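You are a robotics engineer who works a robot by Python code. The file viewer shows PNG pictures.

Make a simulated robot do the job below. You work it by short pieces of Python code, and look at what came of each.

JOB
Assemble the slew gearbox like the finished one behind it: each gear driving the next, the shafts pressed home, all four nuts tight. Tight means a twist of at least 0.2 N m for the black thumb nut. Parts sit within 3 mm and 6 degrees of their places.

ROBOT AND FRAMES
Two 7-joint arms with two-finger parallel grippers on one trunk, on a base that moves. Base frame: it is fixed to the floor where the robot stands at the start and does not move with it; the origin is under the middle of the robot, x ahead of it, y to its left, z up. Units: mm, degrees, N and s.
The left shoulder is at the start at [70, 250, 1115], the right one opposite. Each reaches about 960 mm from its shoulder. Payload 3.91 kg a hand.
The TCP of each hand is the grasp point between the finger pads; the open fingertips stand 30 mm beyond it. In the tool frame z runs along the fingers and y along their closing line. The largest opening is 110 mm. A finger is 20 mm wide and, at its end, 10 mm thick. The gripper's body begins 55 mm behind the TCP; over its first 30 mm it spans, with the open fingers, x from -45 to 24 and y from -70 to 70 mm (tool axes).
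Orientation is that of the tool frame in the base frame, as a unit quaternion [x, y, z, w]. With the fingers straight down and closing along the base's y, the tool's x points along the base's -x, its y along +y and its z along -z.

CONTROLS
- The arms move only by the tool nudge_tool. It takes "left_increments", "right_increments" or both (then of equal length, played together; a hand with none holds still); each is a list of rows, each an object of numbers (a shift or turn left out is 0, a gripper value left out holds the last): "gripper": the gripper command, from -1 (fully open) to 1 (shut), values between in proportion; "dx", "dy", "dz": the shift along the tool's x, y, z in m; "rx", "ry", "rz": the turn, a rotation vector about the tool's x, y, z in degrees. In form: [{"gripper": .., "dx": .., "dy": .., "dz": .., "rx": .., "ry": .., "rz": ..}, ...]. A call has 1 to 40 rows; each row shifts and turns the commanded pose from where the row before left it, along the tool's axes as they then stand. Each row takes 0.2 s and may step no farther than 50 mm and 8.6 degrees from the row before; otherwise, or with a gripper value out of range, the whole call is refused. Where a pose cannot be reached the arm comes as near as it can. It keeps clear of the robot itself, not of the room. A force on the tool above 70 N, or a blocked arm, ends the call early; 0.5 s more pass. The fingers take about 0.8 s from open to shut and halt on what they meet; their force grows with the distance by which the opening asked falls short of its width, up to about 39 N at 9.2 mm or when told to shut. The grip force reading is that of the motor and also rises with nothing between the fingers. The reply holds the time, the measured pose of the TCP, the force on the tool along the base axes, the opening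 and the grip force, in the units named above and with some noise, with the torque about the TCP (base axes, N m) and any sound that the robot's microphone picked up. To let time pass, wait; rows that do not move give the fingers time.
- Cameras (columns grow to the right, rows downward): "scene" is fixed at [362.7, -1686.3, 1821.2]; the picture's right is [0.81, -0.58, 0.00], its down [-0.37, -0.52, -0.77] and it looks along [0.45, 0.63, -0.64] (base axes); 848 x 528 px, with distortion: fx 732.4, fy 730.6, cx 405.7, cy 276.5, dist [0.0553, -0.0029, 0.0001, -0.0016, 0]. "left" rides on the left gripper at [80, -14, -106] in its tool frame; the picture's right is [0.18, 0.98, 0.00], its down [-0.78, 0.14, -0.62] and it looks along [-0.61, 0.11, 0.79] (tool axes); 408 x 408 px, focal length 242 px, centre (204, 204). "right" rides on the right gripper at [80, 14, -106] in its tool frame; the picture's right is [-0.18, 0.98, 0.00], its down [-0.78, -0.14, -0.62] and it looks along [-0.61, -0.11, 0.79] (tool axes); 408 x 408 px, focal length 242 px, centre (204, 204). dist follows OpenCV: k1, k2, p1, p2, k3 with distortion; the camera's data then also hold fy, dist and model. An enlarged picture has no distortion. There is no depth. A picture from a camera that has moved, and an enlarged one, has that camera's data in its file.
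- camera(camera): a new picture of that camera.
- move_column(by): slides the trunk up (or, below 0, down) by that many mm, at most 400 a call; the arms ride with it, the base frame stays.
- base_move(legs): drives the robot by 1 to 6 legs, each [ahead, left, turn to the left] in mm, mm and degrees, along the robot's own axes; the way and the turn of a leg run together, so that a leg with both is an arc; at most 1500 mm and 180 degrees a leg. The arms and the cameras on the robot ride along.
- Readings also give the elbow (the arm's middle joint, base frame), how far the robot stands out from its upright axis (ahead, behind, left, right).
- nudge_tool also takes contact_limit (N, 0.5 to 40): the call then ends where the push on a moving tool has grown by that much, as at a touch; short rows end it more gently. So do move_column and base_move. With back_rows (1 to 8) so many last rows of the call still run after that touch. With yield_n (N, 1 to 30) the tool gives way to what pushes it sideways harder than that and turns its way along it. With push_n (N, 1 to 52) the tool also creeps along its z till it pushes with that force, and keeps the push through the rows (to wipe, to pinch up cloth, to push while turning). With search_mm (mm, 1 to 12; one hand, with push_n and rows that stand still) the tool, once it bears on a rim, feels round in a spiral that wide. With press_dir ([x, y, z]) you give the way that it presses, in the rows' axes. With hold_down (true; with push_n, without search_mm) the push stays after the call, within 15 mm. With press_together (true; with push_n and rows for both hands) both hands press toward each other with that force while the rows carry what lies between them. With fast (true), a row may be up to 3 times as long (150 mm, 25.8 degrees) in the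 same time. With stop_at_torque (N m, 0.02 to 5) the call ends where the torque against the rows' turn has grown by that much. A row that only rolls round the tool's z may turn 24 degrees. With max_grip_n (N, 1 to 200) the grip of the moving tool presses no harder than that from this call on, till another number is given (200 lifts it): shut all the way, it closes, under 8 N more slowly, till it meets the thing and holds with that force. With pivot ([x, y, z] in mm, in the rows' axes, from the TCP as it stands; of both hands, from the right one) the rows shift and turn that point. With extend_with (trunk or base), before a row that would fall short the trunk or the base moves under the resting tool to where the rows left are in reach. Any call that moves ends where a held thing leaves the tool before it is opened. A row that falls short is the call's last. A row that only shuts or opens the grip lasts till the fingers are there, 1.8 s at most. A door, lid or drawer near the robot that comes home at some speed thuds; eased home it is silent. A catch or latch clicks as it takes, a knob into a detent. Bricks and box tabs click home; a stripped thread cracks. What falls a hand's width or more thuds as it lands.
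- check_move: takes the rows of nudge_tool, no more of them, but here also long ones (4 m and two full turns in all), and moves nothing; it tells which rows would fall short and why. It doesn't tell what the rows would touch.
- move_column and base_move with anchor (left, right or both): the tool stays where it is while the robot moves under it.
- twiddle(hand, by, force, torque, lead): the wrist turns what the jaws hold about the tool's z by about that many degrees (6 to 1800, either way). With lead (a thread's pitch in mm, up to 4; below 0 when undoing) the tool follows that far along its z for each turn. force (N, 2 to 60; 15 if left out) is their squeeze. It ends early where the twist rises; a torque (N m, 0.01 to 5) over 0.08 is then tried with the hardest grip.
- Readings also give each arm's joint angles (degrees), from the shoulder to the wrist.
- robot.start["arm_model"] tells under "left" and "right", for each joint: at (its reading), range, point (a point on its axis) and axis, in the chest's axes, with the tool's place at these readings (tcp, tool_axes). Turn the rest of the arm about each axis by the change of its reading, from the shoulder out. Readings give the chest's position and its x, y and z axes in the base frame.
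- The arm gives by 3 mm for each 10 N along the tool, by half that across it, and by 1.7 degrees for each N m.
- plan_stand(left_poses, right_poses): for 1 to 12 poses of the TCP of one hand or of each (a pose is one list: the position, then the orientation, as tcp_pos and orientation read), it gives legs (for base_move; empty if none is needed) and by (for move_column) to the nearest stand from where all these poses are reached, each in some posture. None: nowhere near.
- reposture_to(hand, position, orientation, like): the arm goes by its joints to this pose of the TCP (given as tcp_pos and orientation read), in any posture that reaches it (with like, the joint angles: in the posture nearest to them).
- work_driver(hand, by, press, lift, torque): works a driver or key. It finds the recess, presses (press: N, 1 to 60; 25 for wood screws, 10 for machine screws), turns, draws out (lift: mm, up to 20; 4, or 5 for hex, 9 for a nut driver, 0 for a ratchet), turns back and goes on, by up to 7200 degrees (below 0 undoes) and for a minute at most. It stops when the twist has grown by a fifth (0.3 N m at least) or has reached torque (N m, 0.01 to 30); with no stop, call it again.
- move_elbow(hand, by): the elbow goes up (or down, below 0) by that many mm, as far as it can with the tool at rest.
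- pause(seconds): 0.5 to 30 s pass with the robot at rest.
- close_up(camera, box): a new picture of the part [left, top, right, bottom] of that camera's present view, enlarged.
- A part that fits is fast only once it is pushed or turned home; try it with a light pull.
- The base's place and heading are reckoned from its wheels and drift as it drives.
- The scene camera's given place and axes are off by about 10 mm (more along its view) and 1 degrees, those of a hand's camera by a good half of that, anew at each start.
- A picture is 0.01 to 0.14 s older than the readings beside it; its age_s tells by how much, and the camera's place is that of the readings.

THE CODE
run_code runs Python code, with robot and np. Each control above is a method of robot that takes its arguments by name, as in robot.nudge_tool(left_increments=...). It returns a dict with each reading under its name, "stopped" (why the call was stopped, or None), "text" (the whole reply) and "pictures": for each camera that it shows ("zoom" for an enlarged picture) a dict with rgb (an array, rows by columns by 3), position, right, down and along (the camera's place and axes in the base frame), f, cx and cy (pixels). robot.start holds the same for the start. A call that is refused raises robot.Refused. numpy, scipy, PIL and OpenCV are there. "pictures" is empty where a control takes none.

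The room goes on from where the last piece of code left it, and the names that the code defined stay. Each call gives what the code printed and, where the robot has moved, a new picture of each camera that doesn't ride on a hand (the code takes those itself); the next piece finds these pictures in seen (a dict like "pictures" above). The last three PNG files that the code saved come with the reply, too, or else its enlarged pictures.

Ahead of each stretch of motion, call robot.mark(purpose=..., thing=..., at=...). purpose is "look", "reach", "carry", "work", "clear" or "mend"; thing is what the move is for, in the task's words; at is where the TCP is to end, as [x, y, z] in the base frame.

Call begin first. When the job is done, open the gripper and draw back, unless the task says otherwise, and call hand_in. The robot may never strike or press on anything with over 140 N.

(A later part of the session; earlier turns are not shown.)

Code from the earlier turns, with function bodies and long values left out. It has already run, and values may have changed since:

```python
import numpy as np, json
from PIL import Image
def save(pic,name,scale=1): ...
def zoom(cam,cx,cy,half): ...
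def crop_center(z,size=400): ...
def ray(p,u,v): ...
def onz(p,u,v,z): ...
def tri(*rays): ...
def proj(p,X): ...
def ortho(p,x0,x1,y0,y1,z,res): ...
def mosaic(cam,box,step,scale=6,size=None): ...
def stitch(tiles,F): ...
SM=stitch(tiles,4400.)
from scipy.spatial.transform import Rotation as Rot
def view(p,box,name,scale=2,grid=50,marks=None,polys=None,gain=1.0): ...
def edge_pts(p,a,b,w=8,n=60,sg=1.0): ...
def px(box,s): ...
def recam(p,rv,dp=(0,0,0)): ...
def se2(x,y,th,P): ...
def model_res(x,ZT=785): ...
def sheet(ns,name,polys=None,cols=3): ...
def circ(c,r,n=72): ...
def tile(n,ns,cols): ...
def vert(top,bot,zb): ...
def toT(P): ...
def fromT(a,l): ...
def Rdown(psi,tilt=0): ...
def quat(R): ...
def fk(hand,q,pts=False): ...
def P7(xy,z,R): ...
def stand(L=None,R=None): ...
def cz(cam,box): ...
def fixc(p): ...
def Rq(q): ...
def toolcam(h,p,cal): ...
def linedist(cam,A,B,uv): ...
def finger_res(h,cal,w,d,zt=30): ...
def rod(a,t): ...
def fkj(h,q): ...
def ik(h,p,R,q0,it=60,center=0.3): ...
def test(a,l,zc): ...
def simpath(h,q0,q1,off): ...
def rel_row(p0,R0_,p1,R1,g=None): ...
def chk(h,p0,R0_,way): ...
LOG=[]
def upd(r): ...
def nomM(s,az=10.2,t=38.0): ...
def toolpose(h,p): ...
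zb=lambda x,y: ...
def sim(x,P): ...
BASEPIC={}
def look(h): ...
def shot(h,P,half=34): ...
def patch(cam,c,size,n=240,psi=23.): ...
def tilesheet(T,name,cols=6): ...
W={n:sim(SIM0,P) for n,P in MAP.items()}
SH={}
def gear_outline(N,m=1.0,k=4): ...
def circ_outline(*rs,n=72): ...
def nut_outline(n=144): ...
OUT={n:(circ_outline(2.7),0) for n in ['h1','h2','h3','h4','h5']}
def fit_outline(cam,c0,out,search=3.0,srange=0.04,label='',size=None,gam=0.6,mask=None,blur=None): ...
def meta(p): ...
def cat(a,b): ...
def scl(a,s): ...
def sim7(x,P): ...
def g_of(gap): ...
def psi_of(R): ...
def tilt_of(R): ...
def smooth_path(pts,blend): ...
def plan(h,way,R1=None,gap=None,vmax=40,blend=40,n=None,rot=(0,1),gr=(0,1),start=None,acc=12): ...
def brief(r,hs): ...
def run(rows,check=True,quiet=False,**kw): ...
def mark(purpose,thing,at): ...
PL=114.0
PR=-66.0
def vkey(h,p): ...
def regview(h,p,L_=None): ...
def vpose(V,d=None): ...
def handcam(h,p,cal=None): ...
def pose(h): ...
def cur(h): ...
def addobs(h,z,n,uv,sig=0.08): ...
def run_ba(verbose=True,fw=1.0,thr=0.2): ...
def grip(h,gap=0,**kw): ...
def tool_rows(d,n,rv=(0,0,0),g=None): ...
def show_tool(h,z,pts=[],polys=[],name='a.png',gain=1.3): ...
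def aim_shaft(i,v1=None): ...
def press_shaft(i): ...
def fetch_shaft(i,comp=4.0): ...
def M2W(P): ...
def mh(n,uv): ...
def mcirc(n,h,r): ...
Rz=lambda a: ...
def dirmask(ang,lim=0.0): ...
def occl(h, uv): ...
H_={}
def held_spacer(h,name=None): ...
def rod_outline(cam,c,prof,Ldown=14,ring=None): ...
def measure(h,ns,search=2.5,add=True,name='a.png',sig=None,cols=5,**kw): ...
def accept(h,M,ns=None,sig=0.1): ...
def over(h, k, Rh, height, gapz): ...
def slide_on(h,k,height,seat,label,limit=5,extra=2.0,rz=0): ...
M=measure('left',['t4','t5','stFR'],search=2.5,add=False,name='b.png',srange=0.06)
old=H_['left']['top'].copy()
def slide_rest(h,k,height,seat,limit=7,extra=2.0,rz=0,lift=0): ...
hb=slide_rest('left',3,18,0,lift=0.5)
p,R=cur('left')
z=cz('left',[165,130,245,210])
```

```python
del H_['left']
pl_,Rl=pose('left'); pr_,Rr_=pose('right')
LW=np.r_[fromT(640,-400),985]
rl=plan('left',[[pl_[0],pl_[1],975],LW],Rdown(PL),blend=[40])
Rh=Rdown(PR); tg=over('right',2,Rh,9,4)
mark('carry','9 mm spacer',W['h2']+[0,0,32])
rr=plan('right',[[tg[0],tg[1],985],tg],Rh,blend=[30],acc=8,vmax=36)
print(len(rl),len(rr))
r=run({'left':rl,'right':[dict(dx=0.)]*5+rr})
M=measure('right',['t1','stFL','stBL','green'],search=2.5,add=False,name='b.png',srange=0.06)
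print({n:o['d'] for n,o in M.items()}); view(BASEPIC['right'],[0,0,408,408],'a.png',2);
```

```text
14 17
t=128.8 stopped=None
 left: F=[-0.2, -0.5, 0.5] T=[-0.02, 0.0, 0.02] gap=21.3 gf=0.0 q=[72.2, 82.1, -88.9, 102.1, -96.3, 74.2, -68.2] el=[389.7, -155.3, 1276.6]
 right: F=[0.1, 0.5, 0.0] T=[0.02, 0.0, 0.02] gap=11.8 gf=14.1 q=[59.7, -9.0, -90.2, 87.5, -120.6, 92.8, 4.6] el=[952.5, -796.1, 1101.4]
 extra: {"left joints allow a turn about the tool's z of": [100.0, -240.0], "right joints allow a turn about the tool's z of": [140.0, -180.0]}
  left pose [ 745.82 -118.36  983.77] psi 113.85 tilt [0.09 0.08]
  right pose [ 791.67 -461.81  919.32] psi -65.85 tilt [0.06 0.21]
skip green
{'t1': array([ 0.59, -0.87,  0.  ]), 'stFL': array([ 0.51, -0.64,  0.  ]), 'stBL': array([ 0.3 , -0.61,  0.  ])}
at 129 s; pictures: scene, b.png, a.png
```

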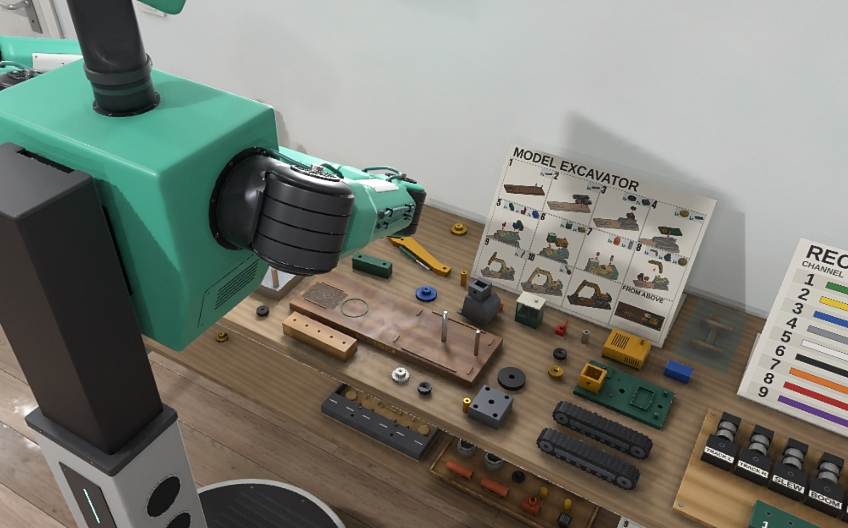

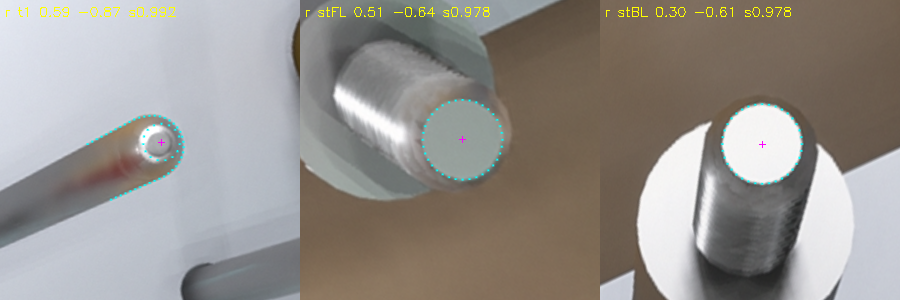

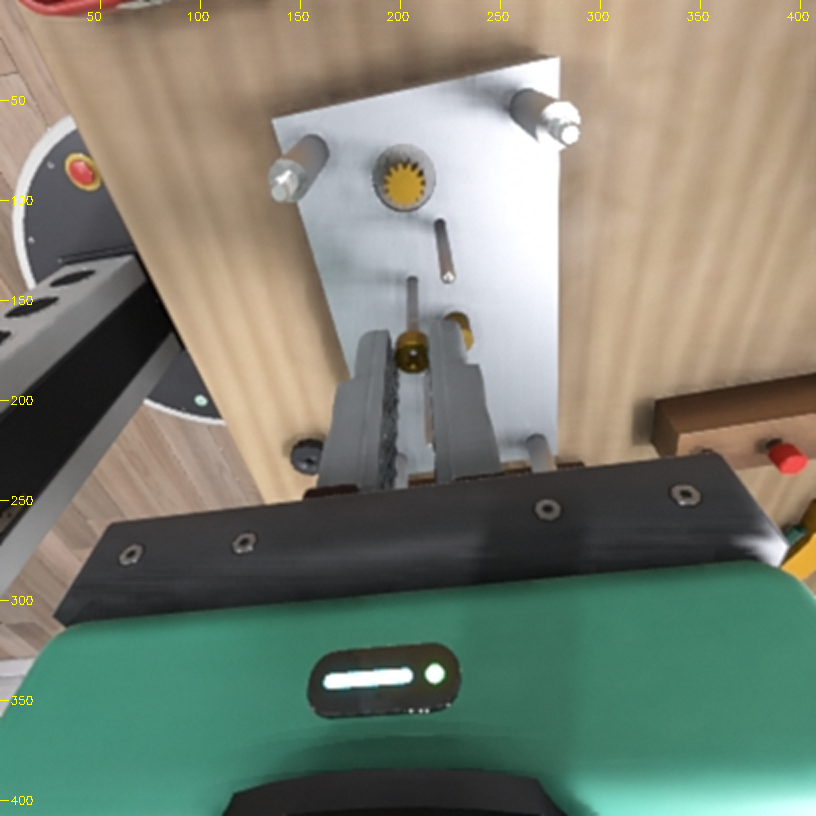

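```python
accept('right',M); held_spacer('right'); print(H_['right']['top'])
hb=slide_rest('right',2,9,0,limit=8,extra=1.2)
if hb<1.5:
    mark('clear','9 mm spacer',W['h2']+[0,0,130]); r=grip('right',21)
p,R=cur('right'); z=cz('right',[165,130,245,210]); show_tool('right',z,polys=[circ(R.T@(W['h2']+[0,0,9]-p),6.05),circ(R.T@(W['h2']-p),6.5)]);
# where the grey block stands beside the 27 mm spacer
zc_=SH['right','sp_c']; img,to3,to2=patch(handcam('right',zc_),W['sp_c'],60,600,psi=23); Image.fromarray(img).save('b.png')
view(SM,[2660,1620,3020,1940],'c.png',2.5,grid=20);
```

```text
view d [-0.33  0.39  0.    0.02  0.01 -0.01]
[ 0.57  0.1  23.14]
lat [-0.83 -0.07 -0.  ] gap 1.82
t=132.0 stopped=None
 right: F=[1.8, 1.9, 1.9] T=[0.09, -0.05, 0.0] gap=11.6 gf=13.1 q=[56.3, -8.9, -94.2, 82.9, -123.7, 87.2, 2.7] el=[941.4, -806.4, 1084.2]
 extra: {"right joints allow a turn about the tool's z of": [140.0, -180.0]}
  right pose [ 791.67 -463.14  862.26] psi -65.90 tilt [0.15 0.27]
bottom above plate 1.04 wanted 0
t=132.6 stopped=None
 right: F=[-0.7, 0.6, 0.2] T=[-0.04, 0.01, 0.0] gap=20.9 gf=0.0 q=[56.2, -9.0, -94.2, 82.4, -123.2, 87.3, 2.4] el=[942.0, -802.7, 1083.4]
 extra: {'left_mean force': [-0.11, 0.14, -0.24], 'right_mean force': [0.56, 1.12, 0.7], "right joints allow a turn about the tool's z of": [140.0, -180.0]}
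  right pose [ 790.97 -463.48  861.28] psi -66.03 tilt [-0.09 -0.19]
at 133 s; pictures: scene, a.png, b.png, c.png
```

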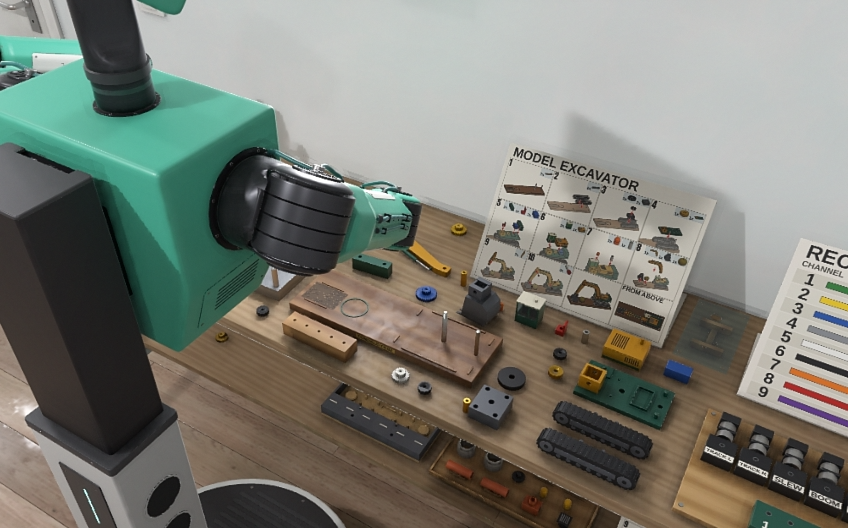

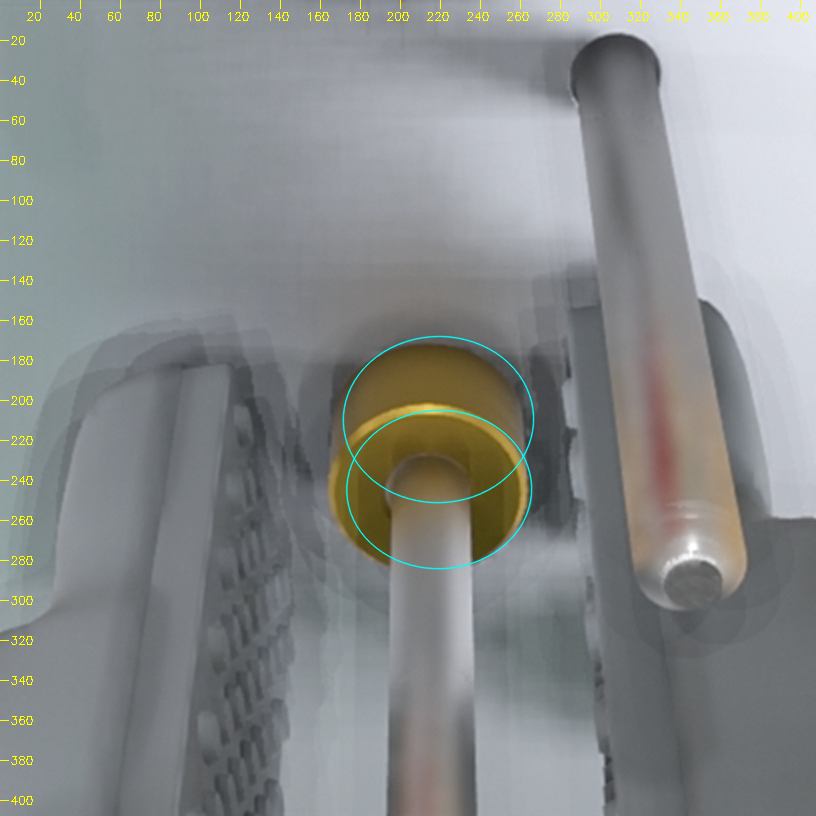

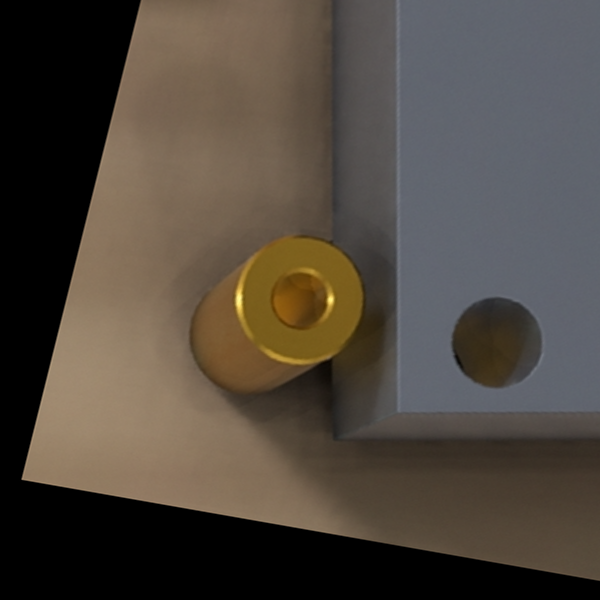

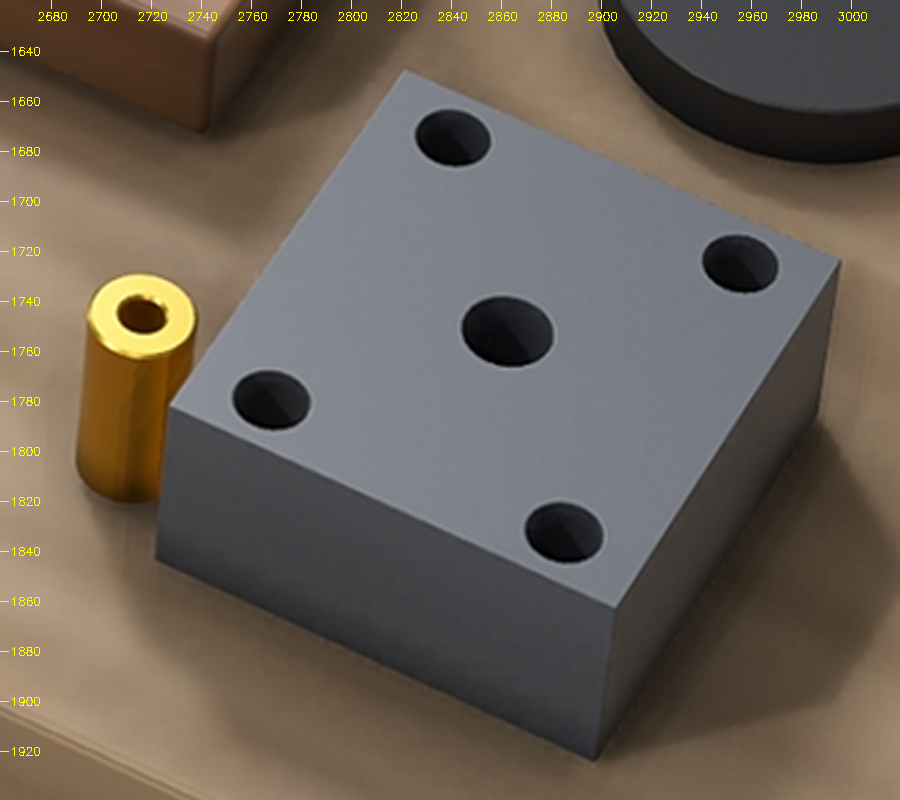

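```python
del H_['right']
def go_hover(h,n,psi,gap,ztop,hov=46,off=(0,0),others=None,vmax=44,blend=(30,50),rot=(0.15,0.9),purpose='reach',thing=''):
    p,R=pose(h); Rh=Rdown(psi); tg=W[n]+[0,0,hov]-Rh@np.array([off[0],off[1],0])
    mark(purpose,thing,tg-[0,0,hov-20])
    rows={h:plan(h,[[p[0],p[1],ztop],[tg[0],tg[1],ztop],tg],Rh,gap=gap,blend=list(blend),rot=rot,gr=(0.2,0.8),vmax=vmax,acc=10)}
    if others: rows.update(others)
    return run(rows)
r=go_hover('right','sp_c',-67,25,950,off=(-3,0),thing='27 mm spacer')
M=measure('right',['sp_c'],search=3,name='b.png',srange=0.06,add=False); print(M['sp_c']['d'])
p,R=cur('right'); print(R.T@(M['sp_c']['c']-p)); z=cz('right',[150,110,260,220]); show_tool('right',z);
```

```text
t=137.3 stopped=None
 right: F=[1.4, 0.8, 0.0] T=[0.02, 0.03, 0.01] gap=24.5 gf=0.0 q=[46.9, 83.3, -93.1, 130.9, -127.7, 60.4, -31.9] el=[871.6, -1353.8, 1257.7]
 extra: {"right joints allow a turn about the tool's z of": [200.0, -140.0]}
  right pose [  939.52 -1040.06   871.63] psi -67.17 tilt [0.1  0.12]
[0.76 1.01 0.  ]
[-1.68 -0.15 44.39]
at 137 s; pictures: scene, b.png, a.png
```

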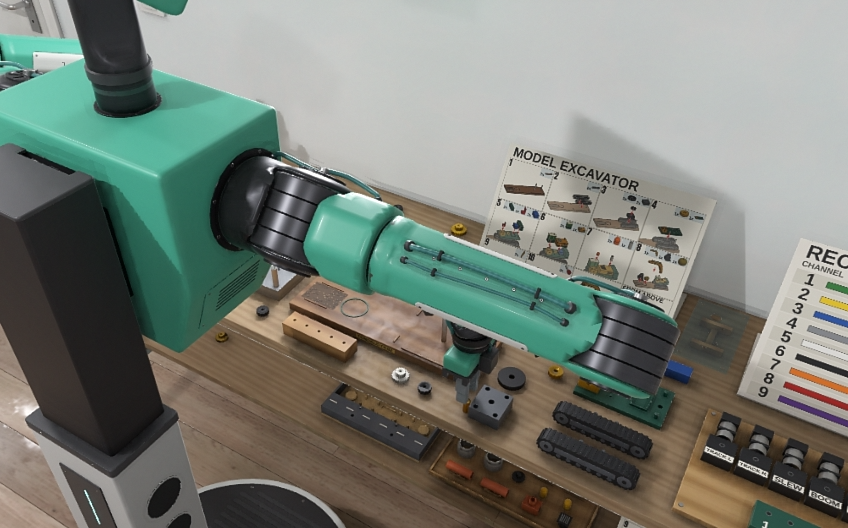

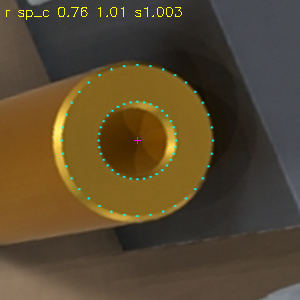

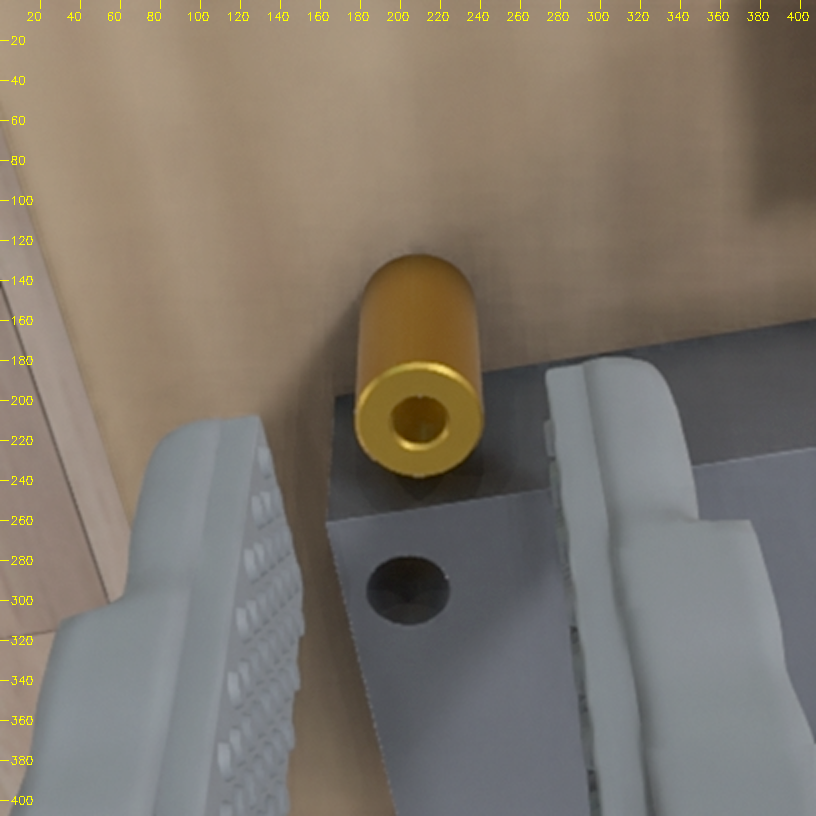

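```python
def descend_grip(h,n,M,want,gap,force=15,rz=0):
    p0,R0_=cur(h); e=R0_.T@(M[n]['c']-p0); d=e-np.array(want,float); print('seen in tool',e)
    k=max(2,int(np.ceil(np.linalg.norm(d)/9))); lat=np.r_[d[:2],0]; rows=[]
    ws=np.minimum(np.arange(1,k+1)+0.5,np.arange(k,0,-1)); ws=ws/ws.sum()
    p,R=p0,R0_; acc=0
    for i in range(k):
        acc+=ws[i]; w=min(1,acc/0.6); p1=p0+R0_@(lat*w+np.array([0,0,d[2]*acc])); R1=Rz(rz*w)@R0_; rows.append(rel_row(p,R,p1,R1,g_of(gap))); p,R=p1,R1
    r=run({h:rows},check=False); assert not r['stopped']
    p,R=cur(h); z1=(R.T@(W[n]-p))[2]
    r=run({h:[dict(gripper=1.0)]},check=False,max_grip_n=force)
    p,R=cur(h); z2=(R.T@(W[n]-p))[2]; H_[h]=dict(n=n,top=np.array([want[0],0,(z1+z2+want[2])/3]),R=R,gap=r[h+'_finger_gap']); print('z',z1,z2,want[2])
    return r
def carry_over(h,k,psi,height,ztop=985,gapz=4,thing='',seat=0,others=None,blend=(60,25),rot=(0.2,0.85)):
    p,R=cur(h); Rh=Rz(psi-psi_of(H_[h]['R']))@H_[h]['R']; Rh=Rot.from_matrix([Rh,Rdown(psi)]).mean().as_matrix(); tg=over(h,k,Rh,height,gapz)
    mark('carry',thing,tg-[0,0,56+gapz-seat])
    rows={h:plan(h,[[p[0],p[1],ztop],[tg[0],tg[1],ztop],tg],Rh,blend=list(blend),rot=rot,vmax=44,acc=9)}
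    if others: rows.update(others)
    return run(rows)
descend_grip('right','sp_c',M,(-3.1,0,18),22)
held_spacer('right','c.png'); print(H_['right']['top'])
assert 10<H_['right']['gap']<13.5
carry_over('right',4,PR,27,thing='27 mm spacer')
M=measure('right',['t1','t2','t3'],search=2.5,add=False,name='b.png',srange=0.06); print({n:o['d'] for n,o in M.items()})
held_spacer('right','a.png'); print(H_['right']['top'])
```

```text
seen in tool [-1.68 -0.15 44.39]
t=139.1 stopped=None
 right: F=[-0.8, -0.4, 0.0] T=[0.01, 0.01, 0.01] gap=21.7 gf=0.0 q=[44.8, 80.5, -94.0, 127.8, -130.3, 58.5, -30.5] el=[878.6, -1343.4, 1241.4]
 extra: {"right joints allow a turn about the tool's z of": [200.0, -140.0]}
  right pose [  938.73 -1038.27   844.65] psi -67.14 tilt [0.04 0.16]
t=140.1 stopped=None
 right: F=[-0.5, 0.7, 1.1] T=[-0.01, 0.03, -0.02] gap=11.6 gf=14.6 q=[44.9, 80.6, -93.9, 127.8, -130.0, 58.7, -30.8] el=[878.6, -1343.4, 1241.4]
 extra: {'left_mean force': [-0.15, -0.19, -0.08], 'right_mean force': [0.1, 0.3, 0.51], "right joints allow a turn about the tool's z of": [200.0, -140.0]}
  right pose [  939.15 -1038.29   846.12] psi -67.15 tilt [-0.03  0.05]
z 17.40086011119142 18.876881430861175 18
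[-3.13  0.15 18.09]
t=145.0 stopped=None
 right: F=[-0.3, -0.2, 0.0] T=[0.01, 0.01, 0.0] gap=11.4 gf=13.7 q=[62.6, -2.7, -91.0, 96.4, -117.6, 93.0, 7.2] el=[983.4, -834.4, 1115.3]
 extra: {"right joints allow a turn about the tool's z of": [180.0, -180.0]}
  right pose [ 807.34 -504.24  935.47] psi -65.67 tilt [0.15 0.25]
{'t1': array([ 0.22, -0.55,  0.  ]), 't2': array([ 0.25, -0.75,  0.  ]), 't3': array([ 0.31, -0.59,  0.  ])}
[-3.06  0.15 18.09]
at 145 s; pictures: scene, c.png, b.png, a.png
```

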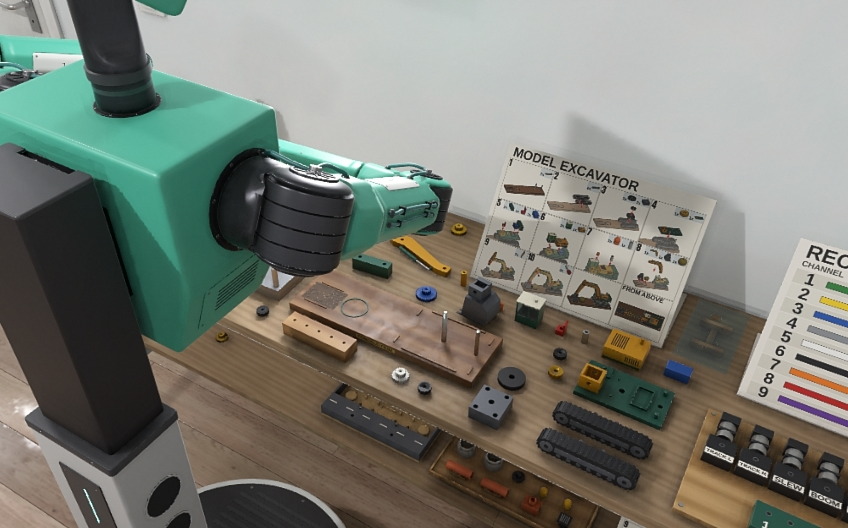

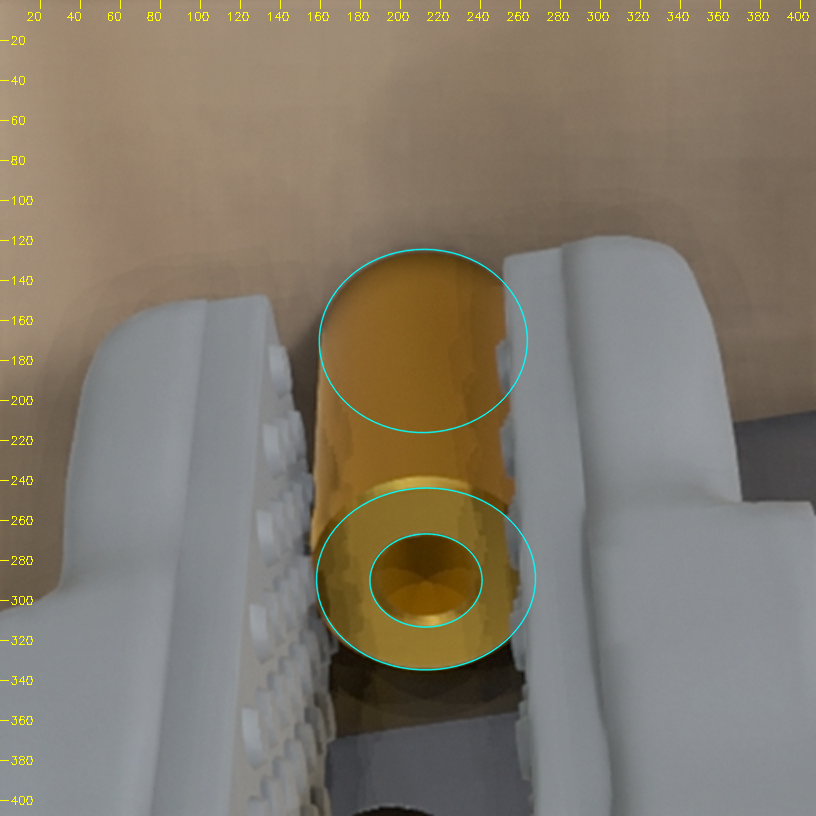

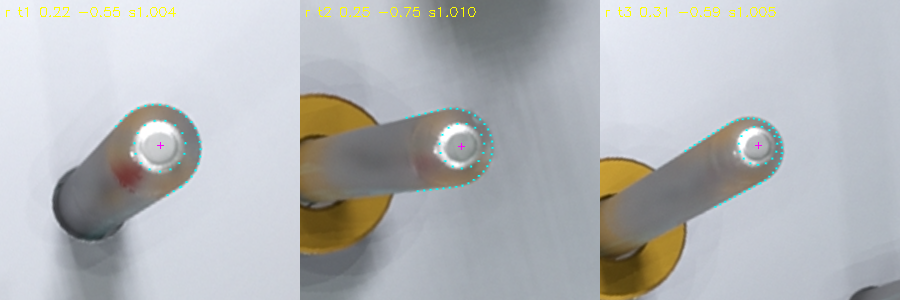

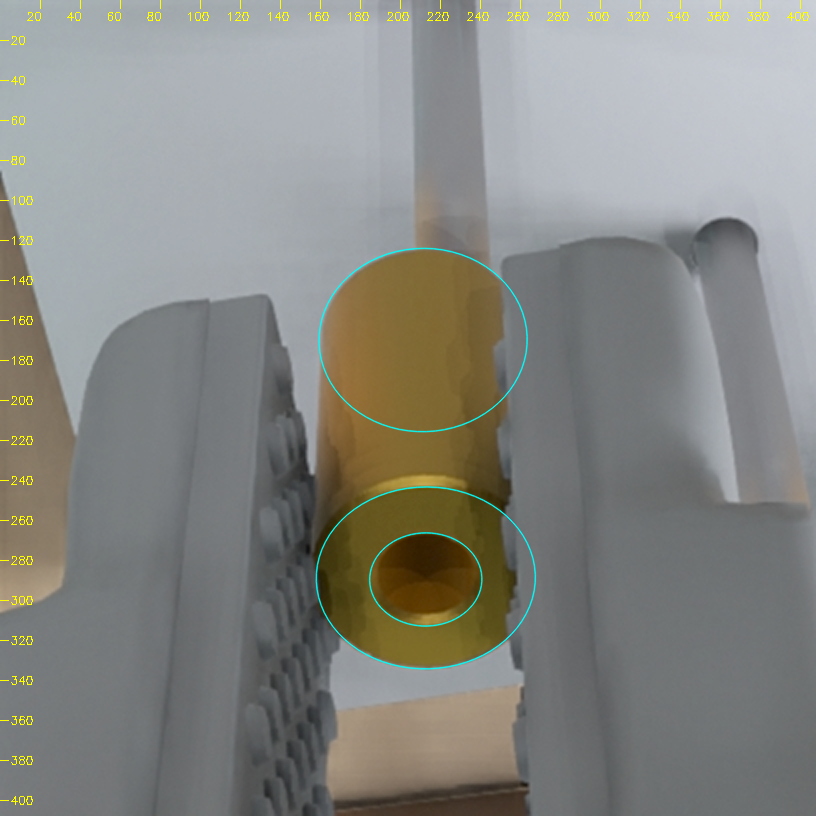

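```python
accept('right',M)
hb=slide_rest('right',4,27,0,limit=8,extra=1.5)
if hb<1.8:
    mark('clear','27 mm spacer',W['h4']+[0,0,130]); r=grip('right',21)
    p,R=cur('right'); z=cz('right',[165,125,250,210]); show_tool('right',z,polys=[circ(R.T@(W['h4']+[0,0,27]-p),6.05),circ(R.T@(W['h4']-p),6.5)],name='c.png')
    del H_['right']
    r=go_hover('right','sp_b',PR,25,955,thing='36 mm spacer',blend=(25,40))
    M=measure('right',['sp_b','blue'],search=3,name='b.png',srange=0.06,add=False); print({n:o['d'] for n,o in M.items()})
    view(BASEPIC['right'],[0,0,408,408],'a.png',2)
```

```text
view d [-0.18  0.38 -0.11  0.01  0.01 -0.  ]
lat [-1.4   1.97  0.  ] gap 4.69
t=148.3 stopped=None
 right: F=[0.0, 3.5, 4.9] T=[0.05, 0.0, 0.02] gap=11.5 gf=14.1 q=[59.1, -2.4, -95.1, 91.8, -121.5, 87.3, 4.8] el=[972.0, -839.7, 1089.8]
 extra: {"right joints allow a turn about the tool's z of": [190.0, -180.0]}
  right pose [ 809.06 -504.03  875.98] psi -65.66 tilt [0.21 0.49]
bottom above plate 1.63 wanted 0
t=149.3 stopped=None
 right: F=[0.2, -0.3, -0.5] T=[-0.01, 0.02, 0.02] gap=20.5 gf=0.2 q=[59.1, -2.5, -95.1, 91.5, -121.3, 87.5, 4.7] el=[970.4, -839.5, 1090.2]
 extra: {'left_mean force': [0.25, 0.26, 0.1], 'right_mean force': [0.08, 0.23, 0.35], "right joints allow a turn about the tool's z of": [190.0, -180.0]}
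  right pose [ 810.09 -503.93  875.76] psi -65.68 tilt [0.1  0.22]
t=153.2 stopped=None
 right: F=[0.7, 0.0, 1.2] T=[0.0, 0.0, 0.0] gap=25.5 gf=0.1 q=[64.2, 39.0, -85.6, 88.2, -110.0, 77.3, -40.3] el=[1032.8, -1109.7, 1159.9]
 extra: {"right joints allow a turn about the tool's z of": [220.0, -130.0]}
  right pose [1156.52 -767.93  879.63] psi -66.12 tilt [ 0.04 -0.05]
{'sp_b': array([0.7 , 0.54, 0.  ]), 'blue': array([0.69, 0.69, 0.  ])}
at 153 s; pictures: scene, c.png, b.png, a.png
```

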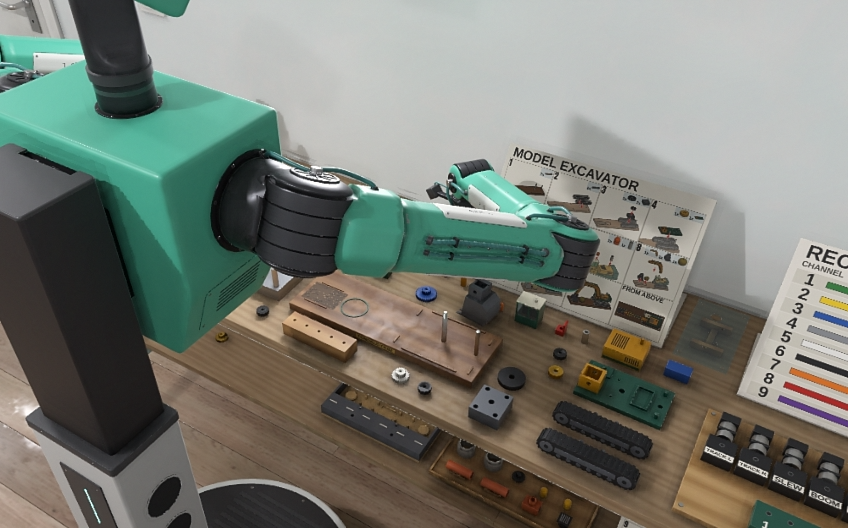

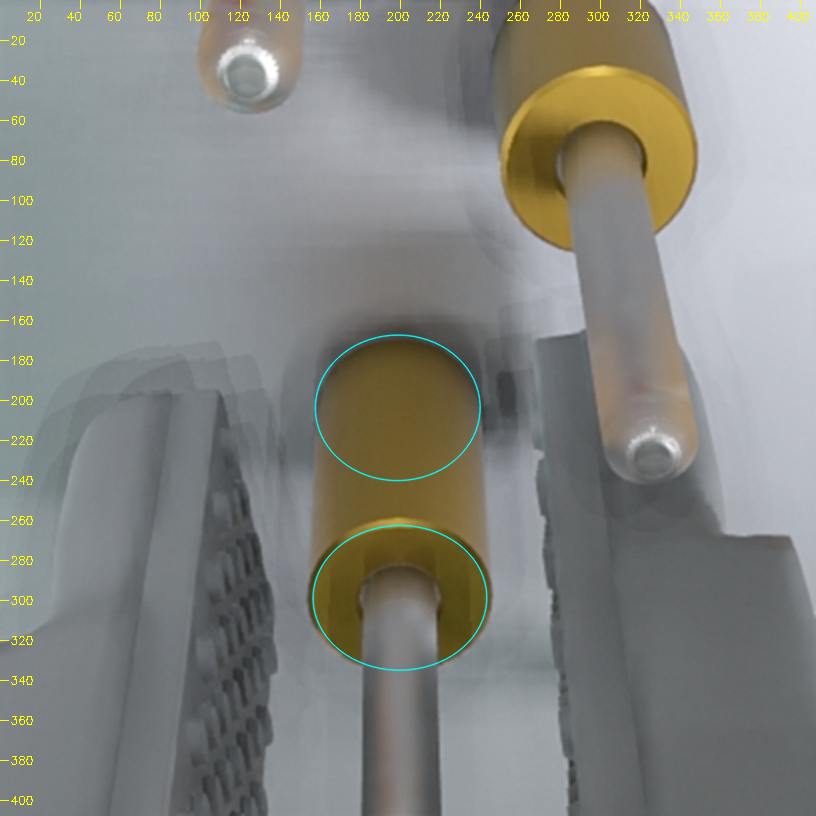

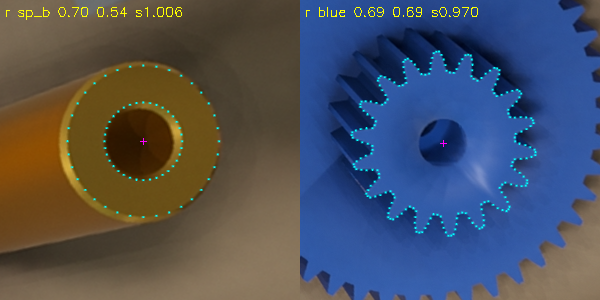

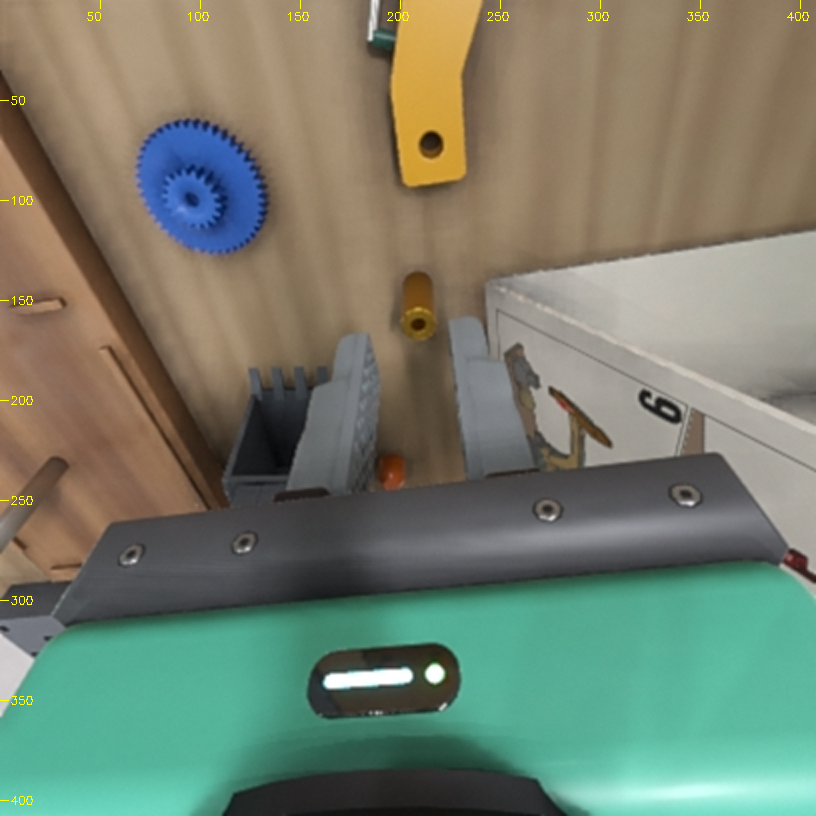

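```python
accept('right',M); M['sp_b']['c']=W['sp_b']
descend_grip('right','sp_b',M,(0,0,16),22)
held_spacer('right','c.png'); print(H_['right']['top'])
assert 10<H_['right']['gap']<13.5
carry_over('right',5,PR,36,ztop=995,thing='36 mm spacer')
M=measure('right',['t2','t3','t4'],search=2.5,add=False,name='b.png',srange=0.06); print({n:o['d'] for n,o in M.items()})
held_spacer('right','a.png'); print(H_['right']['top'])
```

```text
view d [-0.32 -0.22  0.02 -0.01  0.02  0.02]
seen in tool [ 1.71  2.47 44.13]
t=154.3 stopped=None
 right: F=[-0.1, 0.0, -0.1] T=[0.02, -0.02, 0.0] gap=21.3 gf=0.1 q=[62.3, 37.3, -86.3, 84.8, -111.2, 74.9, -41.3] el=[1031.9, -1099.2, 1146.9]
 extra: {"right joints allow a turn about the tool's z of": [240.0, -130.0]}
  right pose [1157.56 -765.36  851.32] psi -66.08 tilt [-0.09 -0.08]
t=155.3 stopped=None
 right: F=[0.3, 0.2, -0.4] T=[-0.02, 0.02, 0.01] gap=11.6 gf=16.9 q=[62.4, 37.2, -86.4, 84.7, -111.1, 75.2, -41.3] el=[1032.4, -1101.5, 1147.4]
 extra: {'left_mean force': [-0.1, 0.18, 0.03], 'right_mean force': [-0.04, 0.01, -0.03], "right joints allow a turn about the tool's z of": [240.0, -130.0]}
  right pose [1158.22 -764.45  852.37] psi -66.10 tilt [-0.13 -0.2 ]
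z 15.808808166139007 16.859647733267423 16
[-0.78 -0.04 16.22]
t=159.1 stopped=None
 right: F=[1.2, 0.0, 0.0] T=[-0.03, -0.01, -0.01] gap=11.6 gf=16.0 q=[65.2, 2.0, -91.2, 98.6, -115.0, 91.4, 5.5] el=[1006.8, -860.7, 1128.6]
 extra: {"right joints allow a turn about the tool's z of": [180.0, -180.0]}
  right pose [ 839.61 -524.44  940.9 ] psi -66.06 tilt [-0.18  0.16]
{'t2': array([-0.03,  0.02,  0.  ]), 't3': array([-0.01,  0.02,  0.  ]), 't4': array([0.11, 0.18, 0.  ])}
[-0.78 -0.06 16.22]
at 159 s; pictures: scene, c.png, b.png, a.png
```

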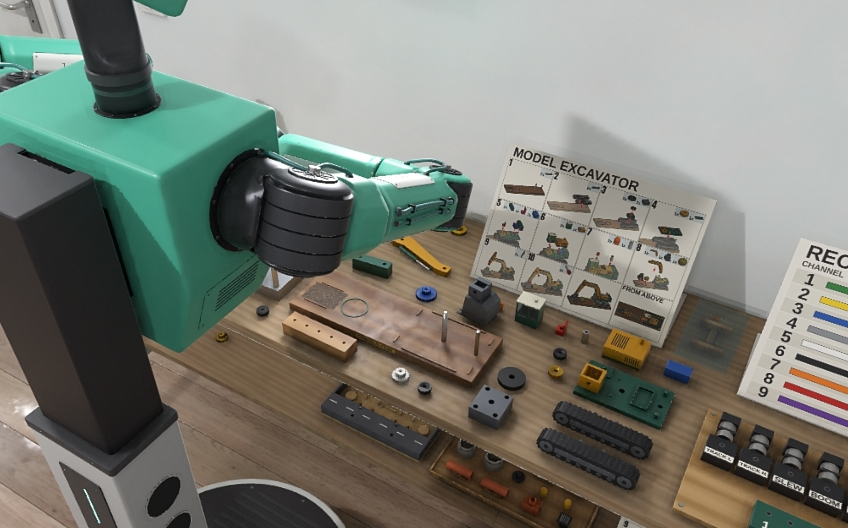

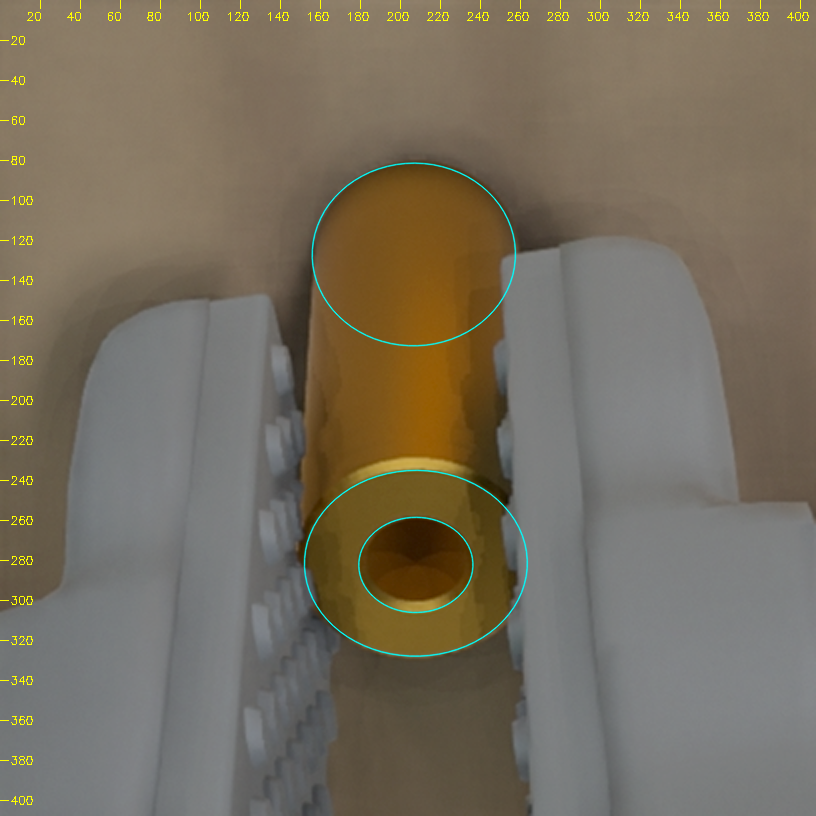

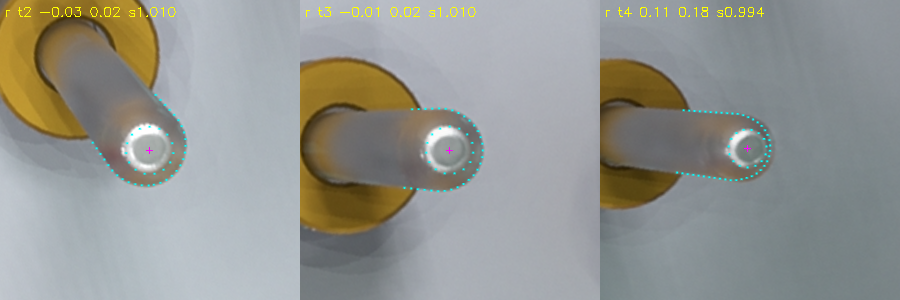

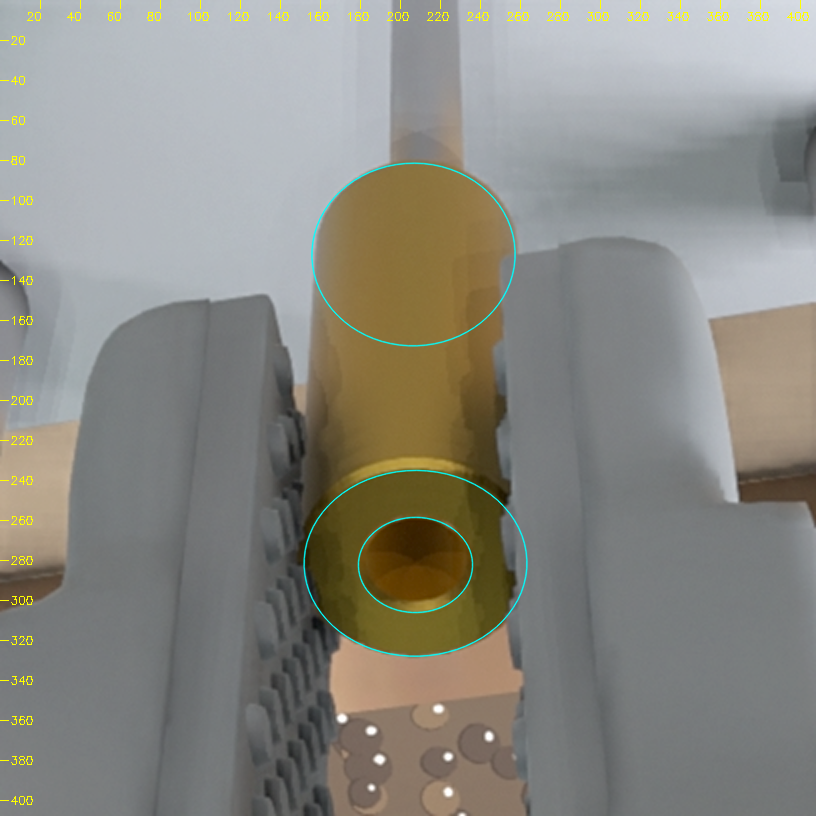

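```python
accept('right',M)
hb=slide_rest('right',5,36,0,limit=8,extra=1.5)
if hb<2:
    mark('clear','36 mm spacer',W['h5']+[0,0,130]); r=grip('right',21)
    p,R=cur('right'); z=cz('right',[165,115,250,200]); show_tool('right',z,polys=[circ(R.T@(W['h5']+[0,0,36]-p),6.05),circ(R.T@(W['h5']-p),6.5)],name='c.png')
    del H_['right']
    for n in ['white','yel','green','blue','red']: OUT[n]=(scl(gear_outline(18),1.01),18)
    r=go_hover('right','white',-52,31,950,thing='white gear',blend=(22,50))
    M=measure('right',['white'],search=3,name='b.png',add=False); print({n:(o['d'],o['phase']) for n,o in M.items()})
    view(BASEPIC['right'],[0,0,408,408],'a.png',2)
```

```text
view d [-0.03 -0.04  0.06 -0.    0.   -0.01]
lat [0.66 1.02 0.  ] gap 3.23
t=162.4 stopped=None
 right: F=[0.6, -1.2, 5.2] T=[-0.15, -0.02, -0.02] gap=11.6 gf=16.8 q=[61.5, 1.7, -95.2, 93.7, -119.0, 86.3, 3.3] el=[992.2, -862.8, 1105.0]
 extra: {"right joints allow a turn about the tool's z of": [200.0, -180.0]}
  right pose [ 840.55 -523.07  881.74] psi -66.07 tilt [-0.14  0.05]
bottom above plate 0.26 wanted 0
t=163.8 stopped=None
 right: F=[0.0, 0.5, -0.6] T=[0.01, 0.0, -0.02] gap=21.4 gf=0.2 q=[61.5, 1.6, -95.1, 93.7, -118.8, 86.4, 3.3] el=[992.2, -862.8, 1105.0]
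 extra: {'left_mean force': [0.17, 0.03, 0.2], 'right_mean force': [-0.16, -0.98, -0.01], "right joints allow a turn about the tool's z of": [200.0, -180.0]}
  right pose [ 839.98 -523.65  881.28] psi -66.01 tilt [-0.18 -0.05]
t=167.7 stopped=None
 right: F=[0.3, -0.9, 0.3] T=[-0.04, -0.03, -0.02] gap=31.4 gf=0.0 q=[57.1, 60.6, -105.2, 133.8, -134.2, 72.2, -22.3] el=[968.2, -1251.6, 1179.5]
 extra: {"right joints allow a turn about the tool's z of": [250.0, -170.0]}
  right pose [ 888.95 -909.87  860.65] psi -52.02 tilt [0.08 0.03]
{'white': (array([0.05, 0.89, 0.  ]), np.float64(8.320942877111213))}
at 168 s; pictures: scene, c.png, b.png, a.png
```

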